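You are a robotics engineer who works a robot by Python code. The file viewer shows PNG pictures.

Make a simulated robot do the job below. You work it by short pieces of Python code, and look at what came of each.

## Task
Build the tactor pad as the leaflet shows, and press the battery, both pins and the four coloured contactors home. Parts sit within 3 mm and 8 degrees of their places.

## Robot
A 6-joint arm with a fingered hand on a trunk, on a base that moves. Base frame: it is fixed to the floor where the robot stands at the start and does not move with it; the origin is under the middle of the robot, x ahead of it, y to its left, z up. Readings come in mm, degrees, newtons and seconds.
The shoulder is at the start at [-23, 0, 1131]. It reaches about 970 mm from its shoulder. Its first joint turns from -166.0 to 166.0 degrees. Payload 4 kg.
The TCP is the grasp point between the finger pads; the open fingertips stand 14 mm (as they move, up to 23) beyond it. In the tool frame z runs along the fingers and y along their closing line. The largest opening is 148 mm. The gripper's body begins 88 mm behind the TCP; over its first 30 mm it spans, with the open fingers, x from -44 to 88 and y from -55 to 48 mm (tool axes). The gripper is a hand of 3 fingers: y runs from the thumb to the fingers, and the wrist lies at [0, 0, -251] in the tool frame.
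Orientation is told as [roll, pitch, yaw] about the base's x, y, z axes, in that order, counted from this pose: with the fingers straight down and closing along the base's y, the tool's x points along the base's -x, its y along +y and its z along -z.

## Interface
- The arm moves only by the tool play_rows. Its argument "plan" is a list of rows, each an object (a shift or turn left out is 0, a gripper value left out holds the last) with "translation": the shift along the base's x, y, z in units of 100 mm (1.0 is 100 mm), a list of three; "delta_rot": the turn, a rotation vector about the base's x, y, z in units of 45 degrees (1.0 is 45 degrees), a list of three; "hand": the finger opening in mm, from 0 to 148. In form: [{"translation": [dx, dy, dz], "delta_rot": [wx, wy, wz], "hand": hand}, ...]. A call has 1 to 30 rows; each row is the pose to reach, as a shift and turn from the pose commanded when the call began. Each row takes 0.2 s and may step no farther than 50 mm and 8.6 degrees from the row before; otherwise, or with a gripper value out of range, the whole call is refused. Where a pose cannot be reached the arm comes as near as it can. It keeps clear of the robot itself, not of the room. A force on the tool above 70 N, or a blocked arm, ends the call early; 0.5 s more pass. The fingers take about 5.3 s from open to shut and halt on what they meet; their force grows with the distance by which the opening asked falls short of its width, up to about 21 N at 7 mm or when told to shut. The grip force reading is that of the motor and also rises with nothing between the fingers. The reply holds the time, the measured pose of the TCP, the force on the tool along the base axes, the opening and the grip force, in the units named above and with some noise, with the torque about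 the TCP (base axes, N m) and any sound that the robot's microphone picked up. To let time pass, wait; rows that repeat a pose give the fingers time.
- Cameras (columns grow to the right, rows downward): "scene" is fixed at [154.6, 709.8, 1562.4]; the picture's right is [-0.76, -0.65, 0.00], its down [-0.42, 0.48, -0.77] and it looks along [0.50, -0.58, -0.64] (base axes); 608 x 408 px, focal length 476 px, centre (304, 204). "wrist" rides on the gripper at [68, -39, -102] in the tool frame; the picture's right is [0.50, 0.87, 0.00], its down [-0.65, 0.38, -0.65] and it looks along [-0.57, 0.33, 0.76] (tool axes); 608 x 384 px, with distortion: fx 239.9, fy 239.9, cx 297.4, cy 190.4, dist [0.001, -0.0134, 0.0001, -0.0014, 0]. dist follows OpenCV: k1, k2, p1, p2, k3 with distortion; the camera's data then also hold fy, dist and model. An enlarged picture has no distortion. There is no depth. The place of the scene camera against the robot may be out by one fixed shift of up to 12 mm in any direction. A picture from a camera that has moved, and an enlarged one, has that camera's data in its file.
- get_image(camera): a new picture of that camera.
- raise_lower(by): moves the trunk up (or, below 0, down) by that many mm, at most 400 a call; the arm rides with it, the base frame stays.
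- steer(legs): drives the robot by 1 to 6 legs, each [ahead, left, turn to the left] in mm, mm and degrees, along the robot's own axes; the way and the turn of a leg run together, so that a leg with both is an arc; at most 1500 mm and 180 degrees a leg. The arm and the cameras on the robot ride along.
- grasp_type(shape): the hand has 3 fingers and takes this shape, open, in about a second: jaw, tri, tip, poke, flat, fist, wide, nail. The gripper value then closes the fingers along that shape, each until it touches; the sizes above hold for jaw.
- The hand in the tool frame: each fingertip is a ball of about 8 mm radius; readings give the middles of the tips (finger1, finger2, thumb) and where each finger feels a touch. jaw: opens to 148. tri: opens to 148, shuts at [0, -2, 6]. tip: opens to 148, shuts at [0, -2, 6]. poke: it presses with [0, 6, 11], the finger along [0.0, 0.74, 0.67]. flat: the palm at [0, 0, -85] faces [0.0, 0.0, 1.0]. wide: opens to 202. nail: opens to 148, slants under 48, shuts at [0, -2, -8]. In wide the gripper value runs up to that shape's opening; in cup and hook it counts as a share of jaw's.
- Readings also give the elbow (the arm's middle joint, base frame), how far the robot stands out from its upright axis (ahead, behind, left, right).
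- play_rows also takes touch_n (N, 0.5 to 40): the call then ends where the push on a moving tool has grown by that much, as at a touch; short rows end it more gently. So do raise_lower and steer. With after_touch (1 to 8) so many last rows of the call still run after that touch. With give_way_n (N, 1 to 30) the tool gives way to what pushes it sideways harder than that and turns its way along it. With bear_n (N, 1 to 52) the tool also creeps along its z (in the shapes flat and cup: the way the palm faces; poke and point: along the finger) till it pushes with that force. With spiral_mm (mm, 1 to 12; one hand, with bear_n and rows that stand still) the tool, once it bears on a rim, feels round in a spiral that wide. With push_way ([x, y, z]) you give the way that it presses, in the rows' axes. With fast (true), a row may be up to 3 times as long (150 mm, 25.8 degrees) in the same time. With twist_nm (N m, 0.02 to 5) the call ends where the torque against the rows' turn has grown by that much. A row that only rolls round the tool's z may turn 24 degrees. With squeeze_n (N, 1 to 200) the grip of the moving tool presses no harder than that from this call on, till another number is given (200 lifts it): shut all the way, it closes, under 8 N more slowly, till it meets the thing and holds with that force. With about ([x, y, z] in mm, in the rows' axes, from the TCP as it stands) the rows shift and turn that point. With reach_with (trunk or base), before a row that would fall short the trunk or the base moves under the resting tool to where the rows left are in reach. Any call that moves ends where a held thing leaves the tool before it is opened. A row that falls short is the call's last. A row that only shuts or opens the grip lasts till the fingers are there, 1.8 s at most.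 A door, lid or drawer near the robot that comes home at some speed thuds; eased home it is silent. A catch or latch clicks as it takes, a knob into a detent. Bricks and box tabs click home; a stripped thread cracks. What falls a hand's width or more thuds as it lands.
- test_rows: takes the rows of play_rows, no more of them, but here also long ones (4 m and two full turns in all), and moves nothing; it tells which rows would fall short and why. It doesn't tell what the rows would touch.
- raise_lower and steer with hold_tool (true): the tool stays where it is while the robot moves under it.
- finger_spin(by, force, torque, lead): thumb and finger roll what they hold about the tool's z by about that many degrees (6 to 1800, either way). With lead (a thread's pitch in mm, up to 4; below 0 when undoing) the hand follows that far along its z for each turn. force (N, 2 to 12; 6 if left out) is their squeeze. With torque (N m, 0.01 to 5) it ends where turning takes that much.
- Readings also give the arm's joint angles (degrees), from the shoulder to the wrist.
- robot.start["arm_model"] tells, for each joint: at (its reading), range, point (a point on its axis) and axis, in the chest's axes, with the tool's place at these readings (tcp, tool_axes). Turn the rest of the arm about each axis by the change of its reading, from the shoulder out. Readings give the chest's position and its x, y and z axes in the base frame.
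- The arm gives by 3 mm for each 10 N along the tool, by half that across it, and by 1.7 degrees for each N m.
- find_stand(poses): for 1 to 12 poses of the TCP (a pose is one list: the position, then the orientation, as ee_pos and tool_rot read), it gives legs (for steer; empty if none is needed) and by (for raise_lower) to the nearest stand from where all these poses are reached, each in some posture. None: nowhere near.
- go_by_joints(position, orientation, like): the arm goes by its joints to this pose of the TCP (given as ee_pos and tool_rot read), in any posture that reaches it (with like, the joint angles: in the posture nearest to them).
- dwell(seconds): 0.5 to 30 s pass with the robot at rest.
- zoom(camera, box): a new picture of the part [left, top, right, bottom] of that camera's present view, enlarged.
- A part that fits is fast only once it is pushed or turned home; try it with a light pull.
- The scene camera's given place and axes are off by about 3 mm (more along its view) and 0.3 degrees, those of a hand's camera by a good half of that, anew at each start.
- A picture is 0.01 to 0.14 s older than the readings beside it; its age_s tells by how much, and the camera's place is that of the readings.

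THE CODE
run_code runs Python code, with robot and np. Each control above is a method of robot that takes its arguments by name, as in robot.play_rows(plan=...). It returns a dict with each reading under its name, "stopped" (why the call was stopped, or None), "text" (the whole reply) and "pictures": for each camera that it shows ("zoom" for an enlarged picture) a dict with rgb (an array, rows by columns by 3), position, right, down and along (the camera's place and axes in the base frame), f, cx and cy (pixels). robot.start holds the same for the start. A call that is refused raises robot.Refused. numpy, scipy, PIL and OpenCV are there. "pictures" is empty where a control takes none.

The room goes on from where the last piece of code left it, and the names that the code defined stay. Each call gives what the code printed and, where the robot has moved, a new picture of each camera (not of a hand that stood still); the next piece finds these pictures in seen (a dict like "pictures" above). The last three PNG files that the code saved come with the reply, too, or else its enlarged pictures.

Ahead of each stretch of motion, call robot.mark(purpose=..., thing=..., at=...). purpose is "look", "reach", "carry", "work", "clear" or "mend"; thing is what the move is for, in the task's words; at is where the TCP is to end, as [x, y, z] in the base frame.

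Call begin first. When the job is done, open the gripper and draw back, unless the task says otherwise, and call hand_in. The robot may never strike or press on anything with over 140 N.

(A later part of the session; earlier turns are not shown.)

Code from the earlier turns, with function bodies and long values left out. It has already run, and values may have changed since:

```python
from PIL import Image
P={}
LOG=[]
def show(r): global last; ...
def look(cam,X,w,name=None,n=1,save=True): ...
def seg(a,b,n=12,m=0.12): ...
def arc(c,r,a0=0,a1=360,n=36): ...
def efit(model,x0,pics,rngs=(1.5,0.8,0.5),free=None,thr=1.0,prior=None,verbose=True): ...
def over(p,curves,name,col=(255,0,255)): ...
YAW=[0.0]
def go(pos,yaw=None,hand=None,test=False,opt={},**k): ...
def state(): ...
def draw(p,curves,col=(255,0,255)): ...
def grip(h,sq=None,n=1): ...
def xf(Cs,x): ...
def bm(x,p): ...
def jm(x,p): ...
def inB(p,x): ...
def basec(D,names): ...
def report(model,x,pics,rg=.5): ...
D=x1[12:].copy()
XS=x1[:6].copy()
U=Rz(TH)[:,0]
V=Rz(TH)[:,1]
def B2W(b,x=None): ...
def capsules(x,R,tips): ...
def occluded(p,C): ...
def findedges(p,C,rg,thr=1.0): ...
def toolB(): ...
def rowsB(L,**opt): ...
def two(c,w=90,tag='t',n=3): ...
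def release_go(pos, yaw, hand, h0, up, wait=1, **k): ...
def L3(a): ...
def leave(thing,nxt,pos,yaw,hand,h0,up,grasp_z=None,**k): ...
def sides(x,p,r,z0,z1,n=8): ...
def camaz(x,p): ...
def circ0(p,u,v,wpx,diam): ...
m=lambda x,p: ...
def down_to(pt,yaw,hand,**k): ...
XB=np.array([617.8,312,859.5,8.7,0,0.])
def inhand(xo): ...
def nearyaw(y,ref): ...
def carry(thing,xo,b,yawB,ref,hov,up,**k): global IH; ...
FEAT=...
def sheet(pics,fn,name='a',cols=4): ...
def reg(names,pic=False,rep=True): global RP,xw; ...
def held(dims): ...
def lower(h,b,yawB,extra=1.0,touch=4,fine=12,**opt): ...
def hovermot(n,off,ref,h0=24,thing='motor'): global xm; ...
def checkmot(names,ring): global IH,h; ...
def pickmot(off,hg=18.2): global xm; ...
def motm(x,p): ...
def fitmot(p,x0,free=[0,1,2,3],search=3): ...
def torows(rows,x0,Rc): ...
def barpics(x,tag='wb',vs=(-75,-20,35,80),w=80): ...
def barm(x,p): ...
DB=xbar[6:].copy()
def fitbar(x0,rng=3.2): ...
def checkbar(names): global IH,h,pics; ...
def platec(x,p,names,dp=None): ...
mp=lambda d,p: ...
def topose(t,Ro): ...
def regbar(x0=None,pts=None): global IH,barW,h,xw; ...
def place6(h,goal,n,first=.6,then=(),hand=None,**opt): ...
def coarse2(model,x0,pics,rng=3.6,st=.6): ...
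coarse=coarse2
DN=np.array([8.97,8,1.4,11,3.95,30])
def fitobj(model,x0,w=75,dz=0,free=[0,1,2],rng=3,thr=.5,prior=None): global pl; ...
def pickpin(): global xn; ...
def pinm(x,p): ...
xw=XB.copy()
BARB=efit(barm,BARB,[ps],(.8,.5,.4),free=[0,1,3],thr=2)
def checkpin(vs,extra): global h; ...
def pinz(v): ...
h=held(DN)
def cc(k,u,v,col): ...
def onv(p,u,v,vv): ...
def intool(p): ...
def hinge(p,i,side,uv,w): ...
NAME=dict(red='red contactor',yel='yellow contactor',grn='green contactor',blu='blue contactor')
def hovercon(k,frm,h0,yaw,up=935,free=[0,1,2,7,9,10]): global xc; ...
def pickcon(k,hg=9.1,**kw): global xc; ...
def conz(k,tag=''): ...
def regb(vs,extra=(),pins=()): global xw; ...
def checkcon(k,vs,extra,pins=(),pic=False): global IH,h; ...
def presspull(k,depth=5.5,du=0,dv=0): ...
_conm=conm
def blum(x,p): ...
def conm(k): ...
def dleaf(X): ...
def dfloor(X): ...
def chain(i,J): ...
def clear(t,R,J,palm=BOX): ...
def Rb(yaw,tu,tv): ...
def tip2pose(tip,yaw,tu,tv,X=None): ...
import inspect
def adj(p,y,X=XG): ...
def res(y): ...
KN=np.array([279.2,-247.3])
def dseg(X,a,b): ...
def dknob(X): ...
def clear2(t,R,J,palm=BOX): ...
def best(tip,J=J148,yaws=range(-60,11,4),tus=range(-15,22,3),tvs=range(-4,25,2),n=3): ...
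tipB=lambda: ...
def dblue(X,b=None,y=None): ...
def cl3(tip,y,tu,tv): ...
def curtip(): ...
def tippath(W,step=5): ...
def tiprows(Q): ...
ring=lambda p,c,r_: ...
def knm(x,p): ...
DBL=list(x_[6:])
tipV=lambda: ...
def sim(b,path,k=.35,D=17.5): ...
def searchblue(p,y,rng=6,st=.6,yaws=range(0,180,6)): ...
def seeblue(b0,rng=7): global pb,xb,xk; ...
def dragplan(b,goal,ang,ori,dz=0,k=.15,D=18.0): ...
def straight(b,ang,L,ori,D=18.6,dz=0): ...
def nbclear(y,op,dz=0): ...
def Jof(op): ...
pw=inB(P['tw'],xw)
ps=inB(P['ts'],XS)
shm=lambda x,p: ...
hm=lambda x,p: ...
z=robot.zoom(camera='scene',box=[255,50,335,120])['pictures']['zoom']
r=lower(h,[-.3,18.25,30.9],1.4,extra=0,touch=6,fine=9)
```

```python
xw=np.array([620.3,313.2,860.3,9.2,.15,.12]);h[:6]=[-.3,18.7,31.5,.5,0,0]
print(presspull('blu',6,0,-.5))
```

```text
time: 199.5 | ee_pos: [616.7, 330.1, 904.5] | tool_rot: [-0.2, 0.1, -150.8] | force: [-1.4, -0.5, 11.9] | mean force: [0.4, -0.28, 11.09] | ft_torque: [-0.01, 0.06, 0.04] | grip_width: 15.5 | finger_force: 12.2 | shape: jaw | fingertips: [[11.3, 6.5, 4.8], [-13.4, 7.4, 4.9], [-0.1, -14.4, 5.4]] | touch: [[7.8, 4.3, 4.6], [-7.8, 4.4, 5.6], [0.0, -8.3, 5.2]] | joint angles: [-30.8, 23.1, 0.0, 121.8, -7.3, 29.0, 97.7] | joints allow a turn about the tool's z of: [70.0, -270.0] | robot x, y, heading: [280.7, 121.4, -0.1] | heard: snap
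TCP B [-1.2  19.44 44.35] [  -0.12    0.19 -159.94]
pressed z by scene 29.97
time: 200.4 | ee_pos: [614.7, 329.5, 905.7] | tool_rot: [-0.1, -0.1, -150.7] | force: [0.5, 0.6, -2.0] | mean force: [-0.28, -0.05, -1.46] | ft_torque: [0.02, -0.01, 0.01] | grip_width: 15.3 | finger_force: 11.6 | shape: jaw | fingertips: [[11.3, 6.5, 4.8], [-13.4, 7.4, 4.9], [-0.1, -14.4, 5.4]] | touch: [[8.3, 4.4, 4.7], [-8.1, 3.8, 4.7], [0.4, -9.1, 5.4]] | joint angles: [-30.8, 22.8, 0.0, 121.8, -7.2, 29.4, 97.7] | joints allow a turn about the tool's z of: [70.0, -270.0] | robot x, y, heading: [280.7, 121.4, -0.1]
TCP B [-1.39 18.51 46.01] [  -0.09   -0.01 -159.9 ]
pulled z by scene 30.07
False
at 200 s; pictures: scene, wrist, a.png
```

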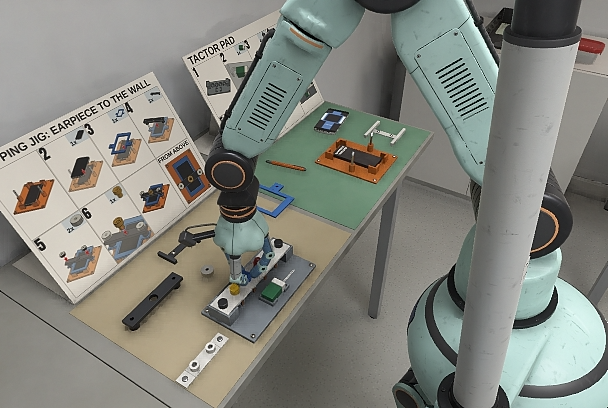

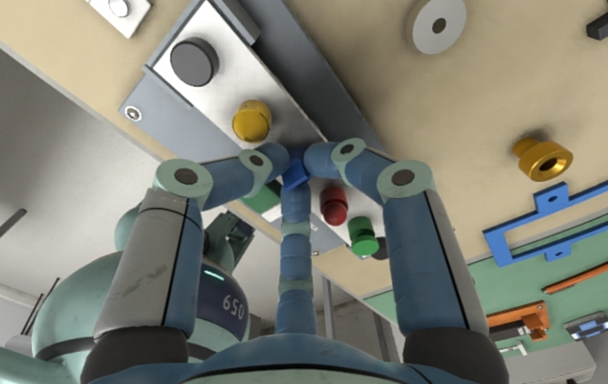

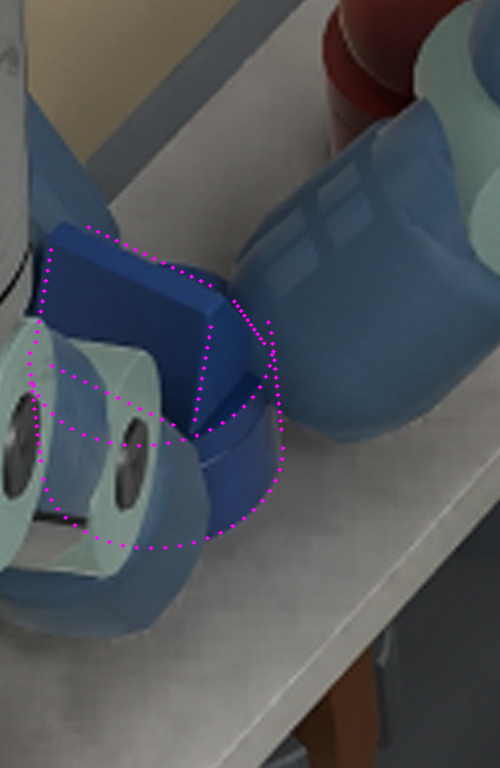

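```python
x,R=state();end=x+[0,0,115]-55*U
robot.mark(purpose='clear',thing=NAME['blu'],at=L3(end))
r=grip(21.5)
assert r['finger_force']<4
r=go(end,YAW[0],70,via=[x+[0,0,60]-.7*V],rad=30,step=20,hand_at=30)
look('scene',B2W([-15,0,25],XS),270,'a',n=3);look('wrist',B2W([-15,0,25],XB),330,'b',n=3);
```

```text
time: 201.5 | ee_pos: [614.7, 329.5, 906.1] | tool_rot: [0.0, 0.0, -150.7] | force: [0.1, 0.1, -0.7] | mean force: [0.04, -0.23, 0.07] | ft_torque: [0.01, 0.02, 0.0] | grip_width: 21.8 | finger_force: 0.1 | shape: jaw | fingertips: [[15.4, 8.9, 4.3], [-15.4, 7.9, 4.3], [-0.2, -17.9, 5.9]] | joint angles: [-30.8, 22.8, 0.0, 121.8, -7.3, 29.4, 97.7] | joints allow a turn about the tool's z of: [70.0, -270.0] | robot x, y, heading: [280.7, 121.4, -0.1]
time: 203.5 | ee_pos: [560.8, 320.8, 1021.9] | tool_rot: [0.4, 0.4, -150.7] | force: [-0.2, 0.4, 0.7] | ft_torque: [0.0, 0.0, 0.0] | grip_width: 69.0 | finger_force: 0.1 | shape: jaw | fingertips: [[36.8, 22.7, 6.6], [-37.2, 20.9, 5.9], [0.4, -43.4, 6.5]] | joint angles: [-35.7, 3.2, 0.0, 126.9, -6.7, 44.0, 101.0] | joints allow a turn about the tool's z of: [70.0, -270.0] | robot x, y, heading: [280.7, 121.4, -0.1]
TCP [ 560.57  322.7  1022.46] [   0.25    0.35 -150.76] err [-1.17  0.18  1.09]
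at 204 s; pictures: scene, wrist, a.png, b.png
```

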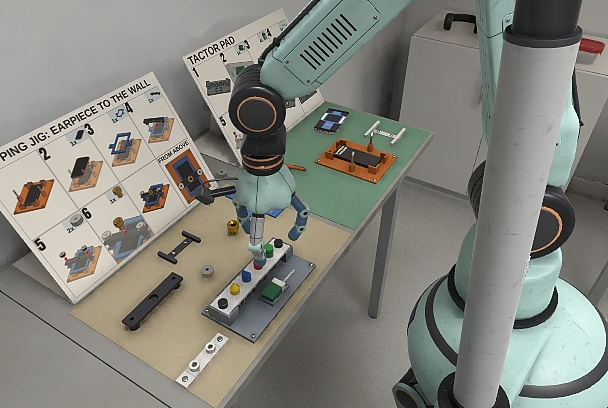

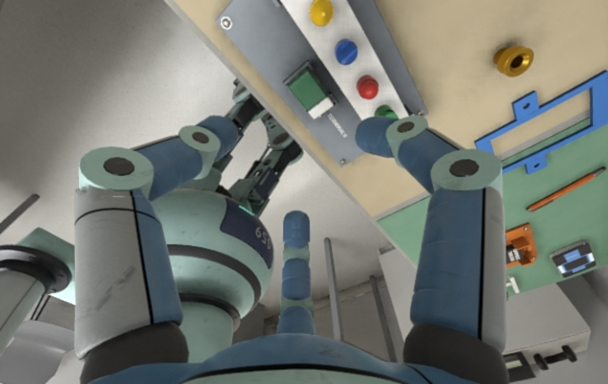

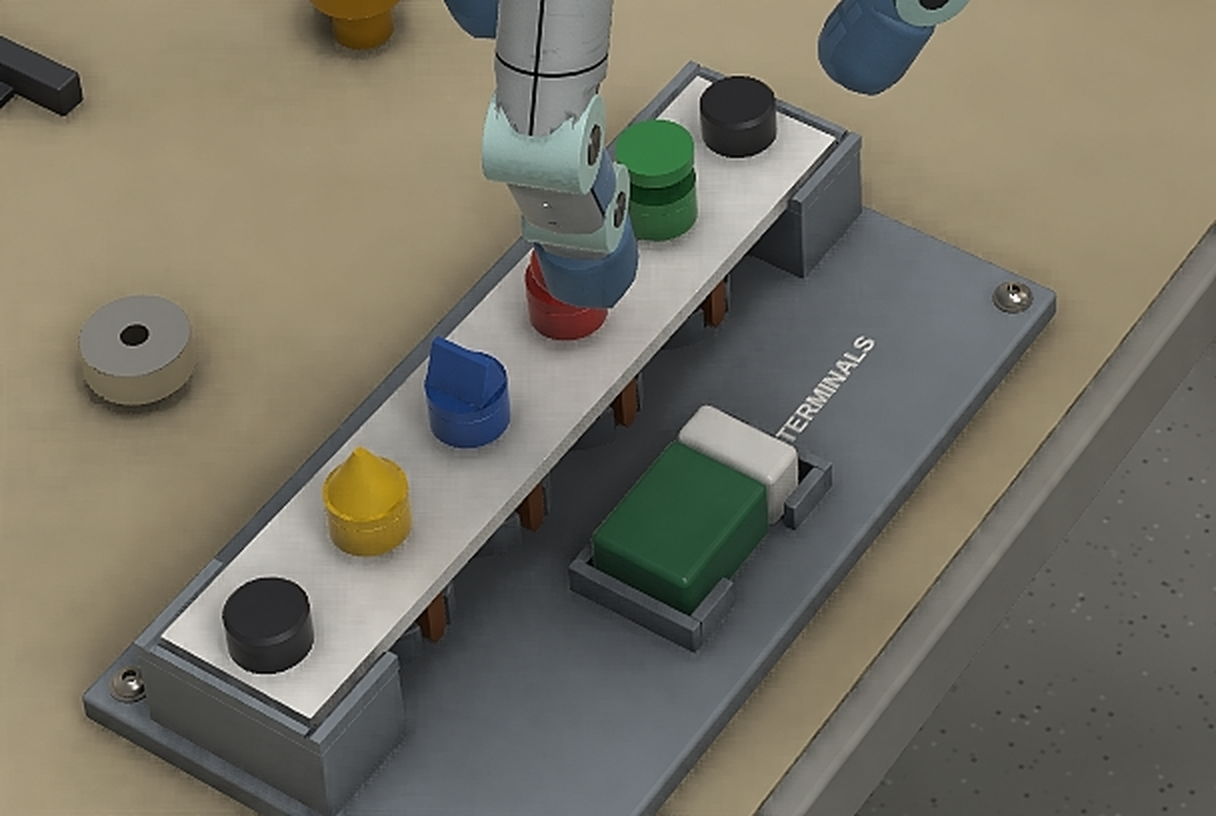

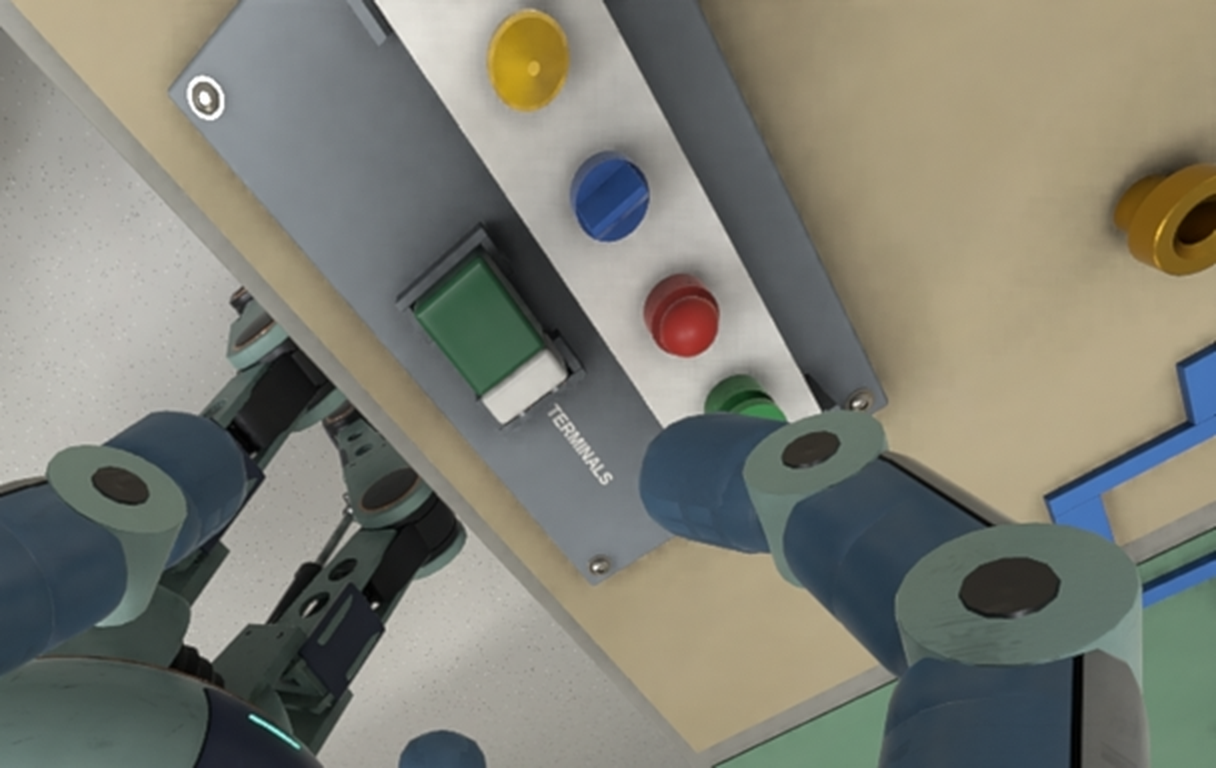

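```python
out=[]
for k,v in(('yel',54.3),('blu',18.3),('red',-17.7),('grn',-53.7)):
    ps=inB(look('scene',B2W([0,v,38],XS),90,'ts',n=3,save=False),XS);ps['occ']=[]
    bm=lambda x,p:xf([arc([0,0,0],8.97,camaz(x,p)-65,camaz(x,p)+65,26)],x)
    y=efit(bm,np.r_[0,v,30.5,0,0,0],[ps],(1.5,1,.6,.4),free=[0,2],thr=.5,verbose=False);print(k,y[:3])
    if k=='blu':
        ps.pop('_c',None);y=efit(blum,np.r_[y,DBL],[ps],(.8,.5,.3),free=[0,2,3],thr=.5);print('blue scene',y[:4])
        pw=inB(look('wrist',B2W([0,v,40],XB),70,'tw',n=3,save=False),xw);pw['occ']=[]
        y2=coarse(blum,y,[pw],4,.5);y2=efit(blum,y2,[pw],(.8,.5,.4),free=[0,1,2,3],thr=.5);print('blue wrist',y2[:4])
        Image.fromarray(np.hstack([draw(ps,blum(y,ps))[24:792,308:908],draw(pw,blum(y2,pw))[:,308:908]])).save('a.png')
for v in(88,-88):
    ps=inB(look('scene',B2W([0,v,33],XS),90,'ts',n=3,save=False),XS);ps['occ']=[]
    print('pin',efit(lambda x,p:pinm(x,p)[:1],np.r_[0,v,38.35,0,0,0,DN],[ps],(1.2,.8,.5,.4),free=[0,2],thr=.5,verbose=False)[:3])
now=robot.get_image(camera='scene')['pictures']['scene']['rgb'];st=robot.start['pictures']['scene']['rgb']
Image.fromarray(np.hstack([st[60:400,60:450],now[60:400,60:450]])).resize((1560,680),Image.LANCZOS).save('b.png')
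ps=inB(look('scene',B2W([250,-250,0],XS),200,'ts',n=2,save=False),XS);over(ps,[arc(np.r_[KN,5],13,0,360,40)],'c')
```

```text
yel [ 0.56 54.3  28.66]
blu [ 0.16 18.3  29.18]
fit n 131 med 0.07 inl 0.97
blue scene [ 0.18 18.3  29.29  0.25]
fit n 132 med 0.063 inl 0.83
blue wrist [-3.51 19.22 31.98  0.48]
red [ -0.68 -17.7   30.69]
grn [ -0.15 -53.7   28.78]
pin [ 0.13 88.   38.19]
pin [  0.24 -88.    38.58]
at 204 s; pictures: a.png, b.png, c.png
```

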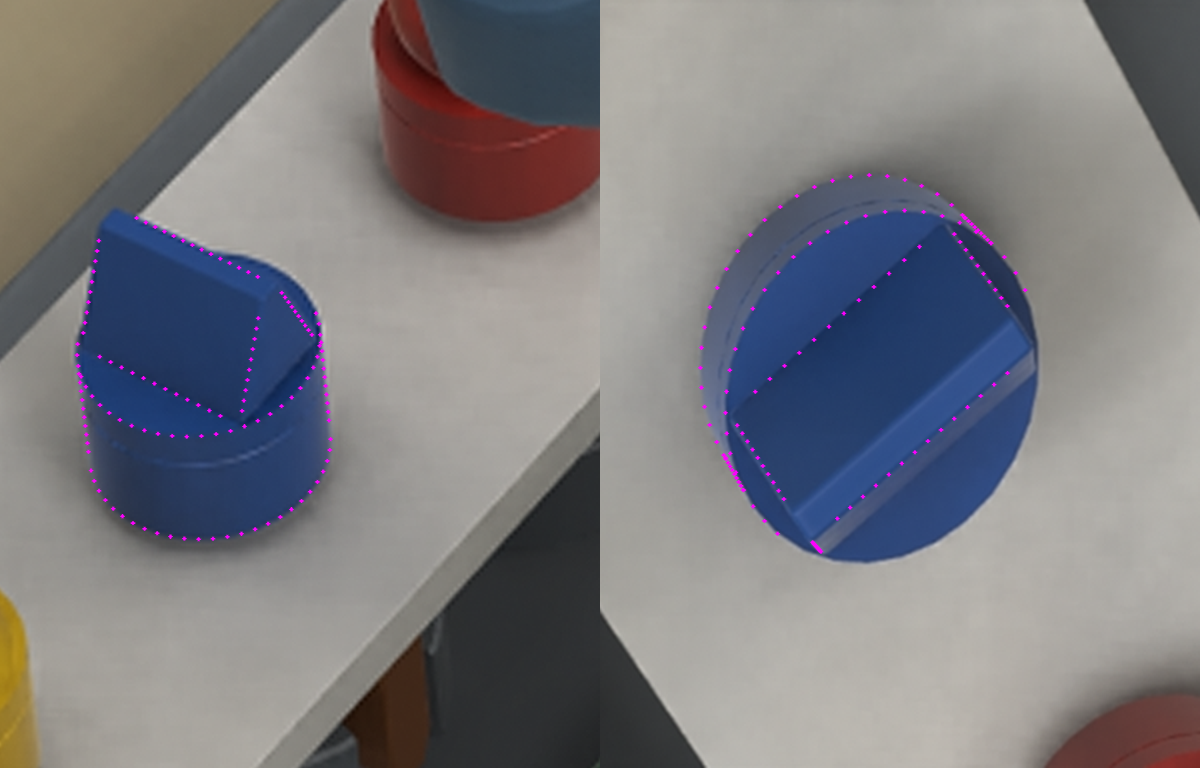

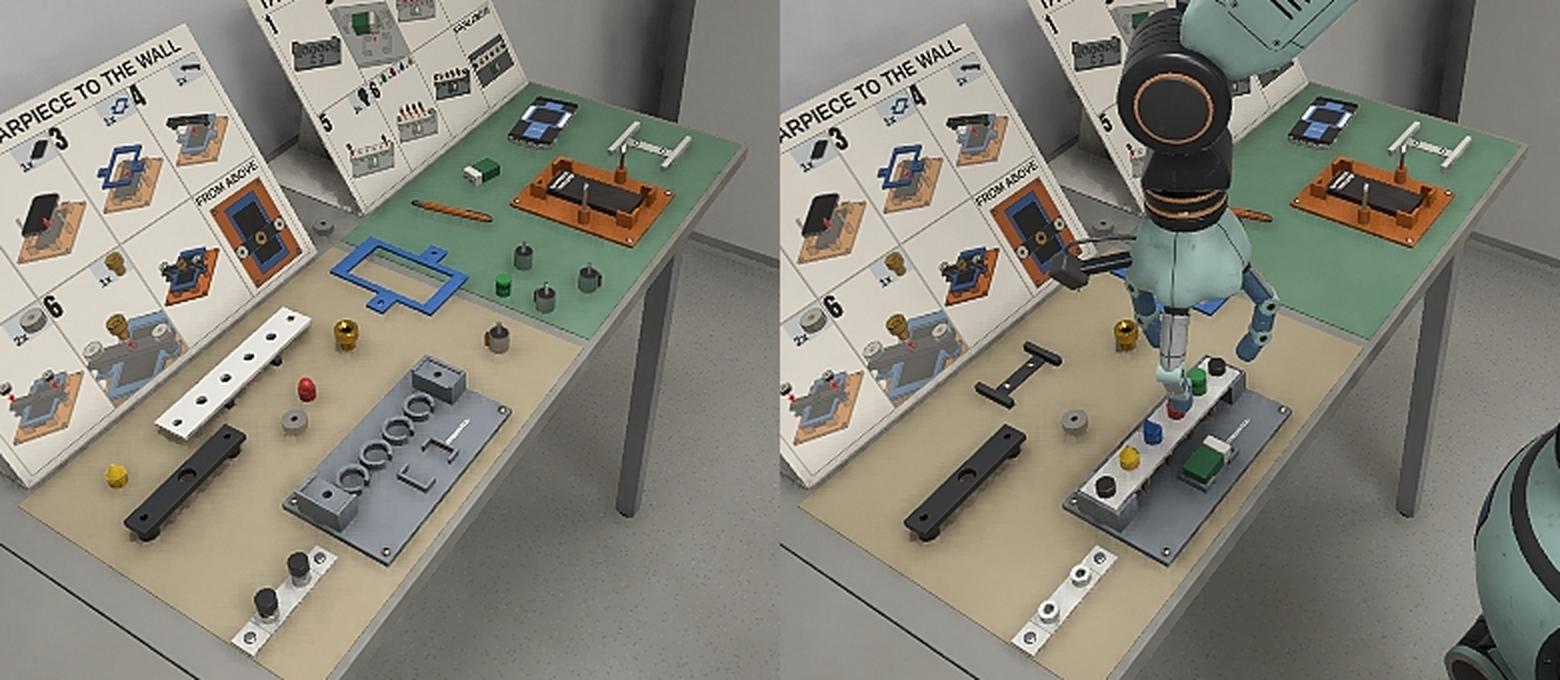

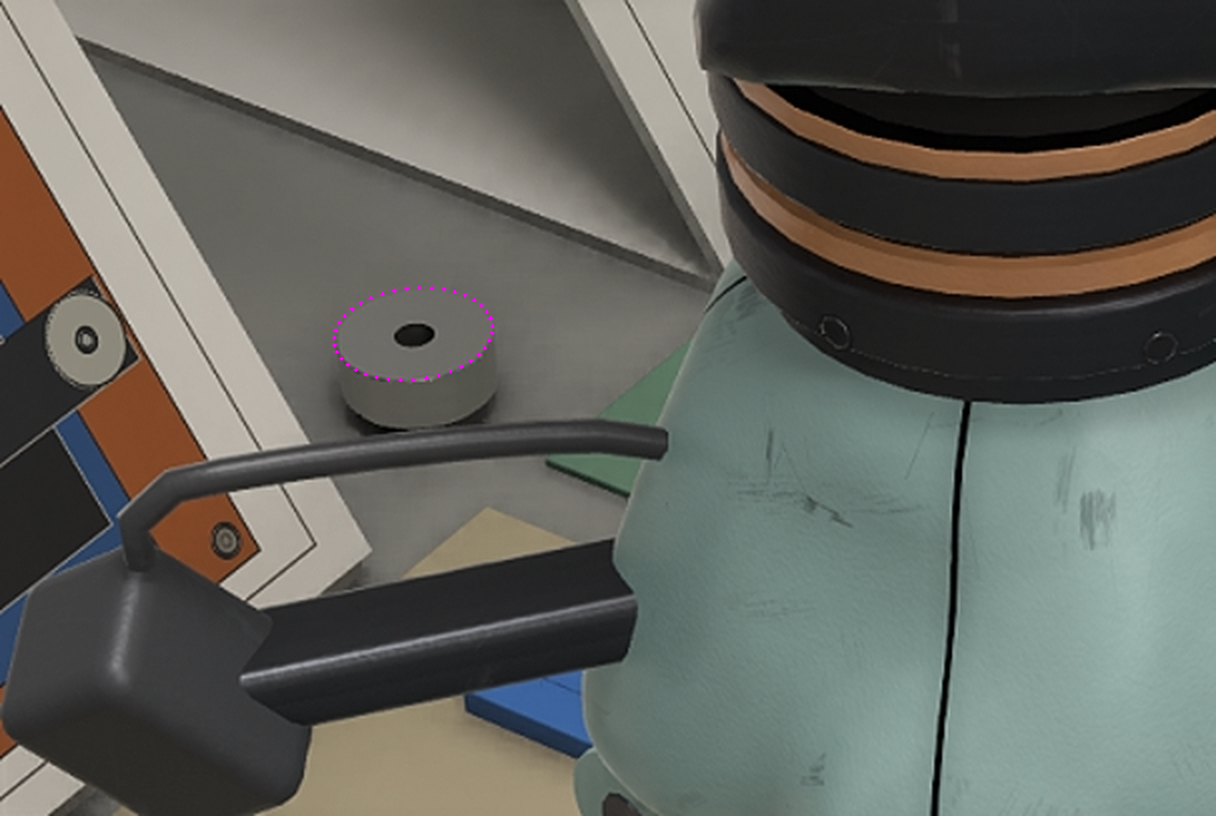

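```python
occW=capsules(*state(),last['fingertips'])
pics=[]
for f in('S+f','S-f','S-b'):
    p_=look('wrist',B2W(FEAT[f][0],XB),FEAT[f][1],n=3);p_['f_']=[f];p_['occ']=occW;pics.append(p_)
for v in(40,0,-36):
    p_=look('wrist',B2W([0,v,27.4],XB),90,n=3);p_['v_']=v;p_['occ']=occW;pics.append(p_)
def m(x,p):
    if 'f_' in p: return xf(basec(D,p['f_']),x)
    v=p['v_'];return xf(xf([seg([s*20,v-17,0],[s*20,v+17,0],14,0) for s in(-1,1)],BARB),x)
x=coarse(m,np.r_[617,313,861,9,.15,.12],pics,4.2,.6);x=efit(m,x,pics,(1.2,.8,.6,.4),free=[0,1,2,3,4,5],thr=1,prior=lambda z:z[4:6]*.3);print(x);xw=x
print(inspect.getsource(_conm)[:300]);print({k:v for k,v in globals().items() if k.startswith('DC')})
ims=[]
for k,v,dm in(('yel',54.3,[8.97,11.43,9,1.3,22.5]),('blu',18.3,DBL),('red',-17.7,[8.97,11.43,9,7.3,16.3])):
    pw,ps=two(np.array([0,v,40.]),70,n=4);mm=conm(k)
    y=np.r_[0,v,29.5,0,0,0,dm];y=efit(mm,y,[pw,ps],(1.5,1,.6),free=[0,1,2],thr=.5,verbose=False);y=efit(mm,y,[pw,ps],(.6,.4,.3),free=[0,1,2,4,5]+([9,10] if k!='blu' else [3]),thr=.5);print(k,y)
    ims.append(np.vstack([draw(p_,mm(y,p_))[p_['big'].shape[0]//2-260:][:520,358:858] for p_ in(pw,ps)]))
Image.fromarray(np.hstack(ims)).save('a.png')
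for l in LOG:
    if 132<l['time']<139 or 147<l['time']<153: print(l['time'],l['ee_pos'],l['force'],l.get('mean force'),'snap' in l['text'])
```

```text
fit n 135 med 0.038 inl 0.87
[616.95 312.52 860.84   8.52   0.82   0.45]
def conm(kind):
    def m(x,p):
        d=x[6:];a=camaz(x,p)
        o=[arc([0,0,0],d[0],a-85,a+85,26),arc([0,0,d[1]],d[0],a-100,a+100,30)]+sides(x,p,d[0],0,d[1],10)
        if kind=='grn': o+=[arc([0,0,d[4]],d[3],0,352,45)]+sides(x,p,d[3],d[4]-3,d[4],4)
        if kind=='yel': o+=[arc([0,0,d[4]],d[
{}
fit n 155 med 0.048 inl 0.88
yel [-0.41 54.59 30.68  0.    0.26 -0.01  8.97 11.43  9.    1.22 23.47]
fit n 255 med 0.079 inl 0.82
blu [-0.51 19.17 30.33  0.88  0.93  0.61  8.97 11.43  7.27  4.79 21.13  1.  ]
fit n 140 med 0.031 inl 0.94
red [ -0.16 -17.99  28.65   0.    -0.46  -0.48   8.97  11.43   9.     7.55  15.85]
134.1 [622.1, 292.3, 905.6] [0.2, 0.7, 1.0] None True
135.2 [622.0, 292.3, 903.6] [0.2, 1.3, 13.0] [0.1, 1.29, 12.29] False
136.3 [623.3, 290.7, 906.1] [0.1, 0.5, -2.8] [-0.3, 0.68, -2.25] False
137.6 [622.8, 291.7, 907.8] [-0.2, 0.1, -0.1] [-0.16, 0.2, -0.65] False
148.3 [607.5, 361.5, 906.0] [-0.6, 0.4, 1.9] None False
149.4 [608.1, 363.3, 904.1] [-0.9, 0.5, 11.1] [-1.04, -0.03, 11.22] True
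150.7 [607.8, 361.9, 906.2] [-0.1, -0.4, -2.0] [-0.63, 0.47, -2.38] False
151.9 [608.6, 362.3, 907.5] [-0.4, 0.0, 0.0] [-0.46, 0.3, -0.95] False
at 204 s; pictures: a.png
```

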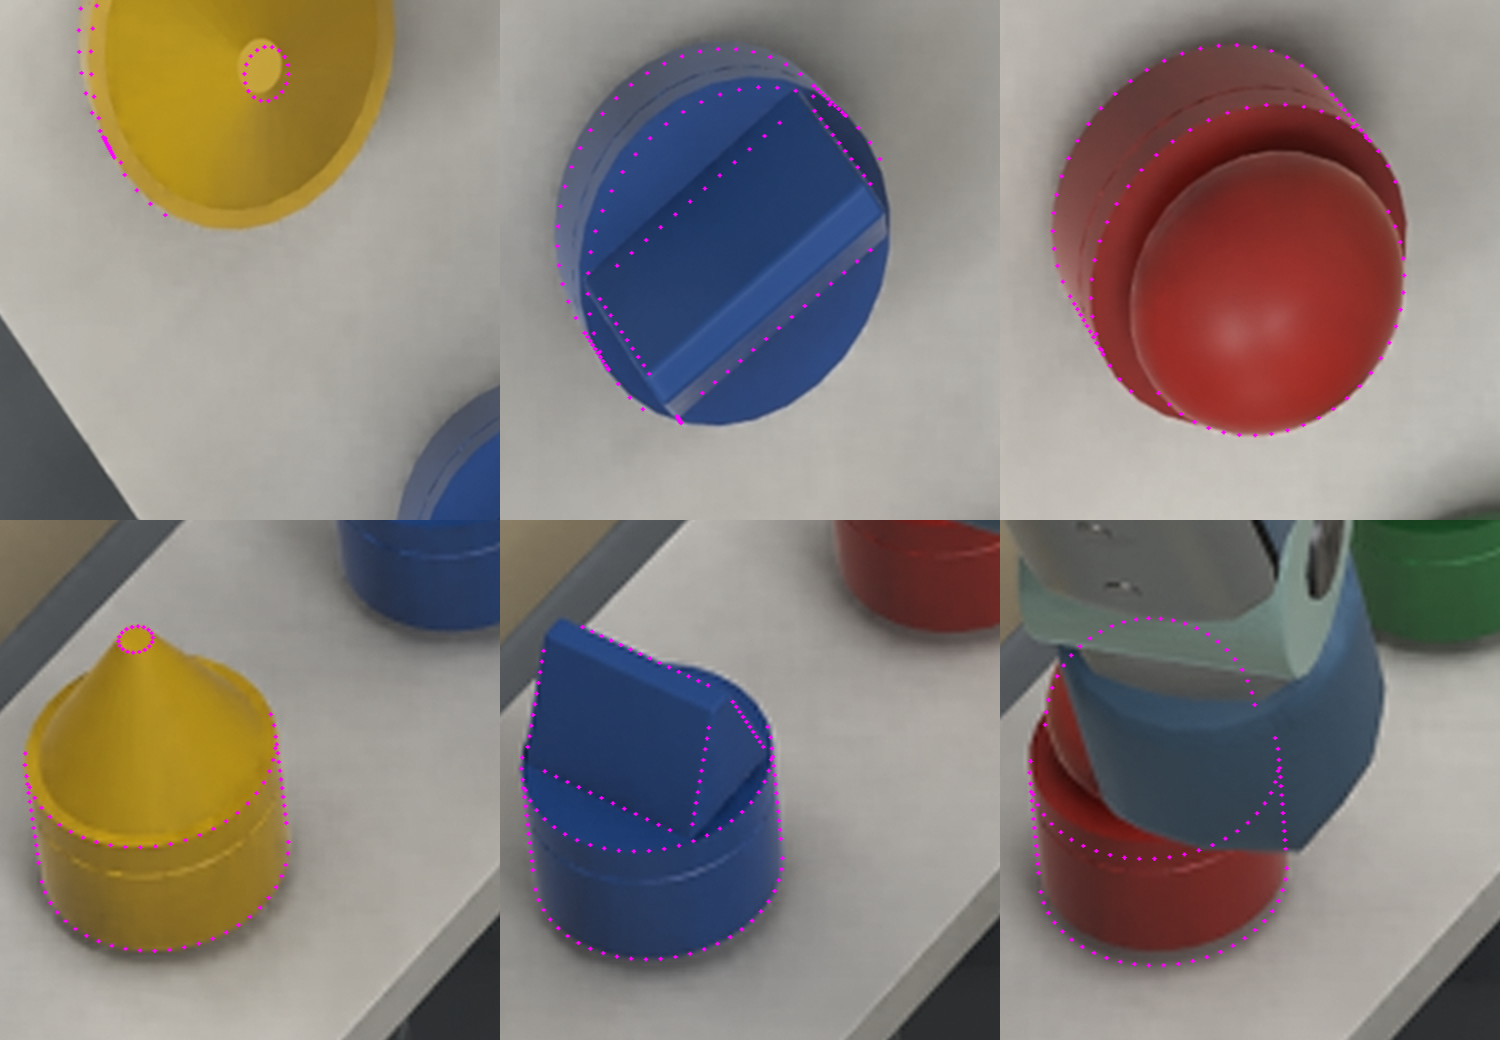

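Request:
hand_in()

```text
Handed in.
```

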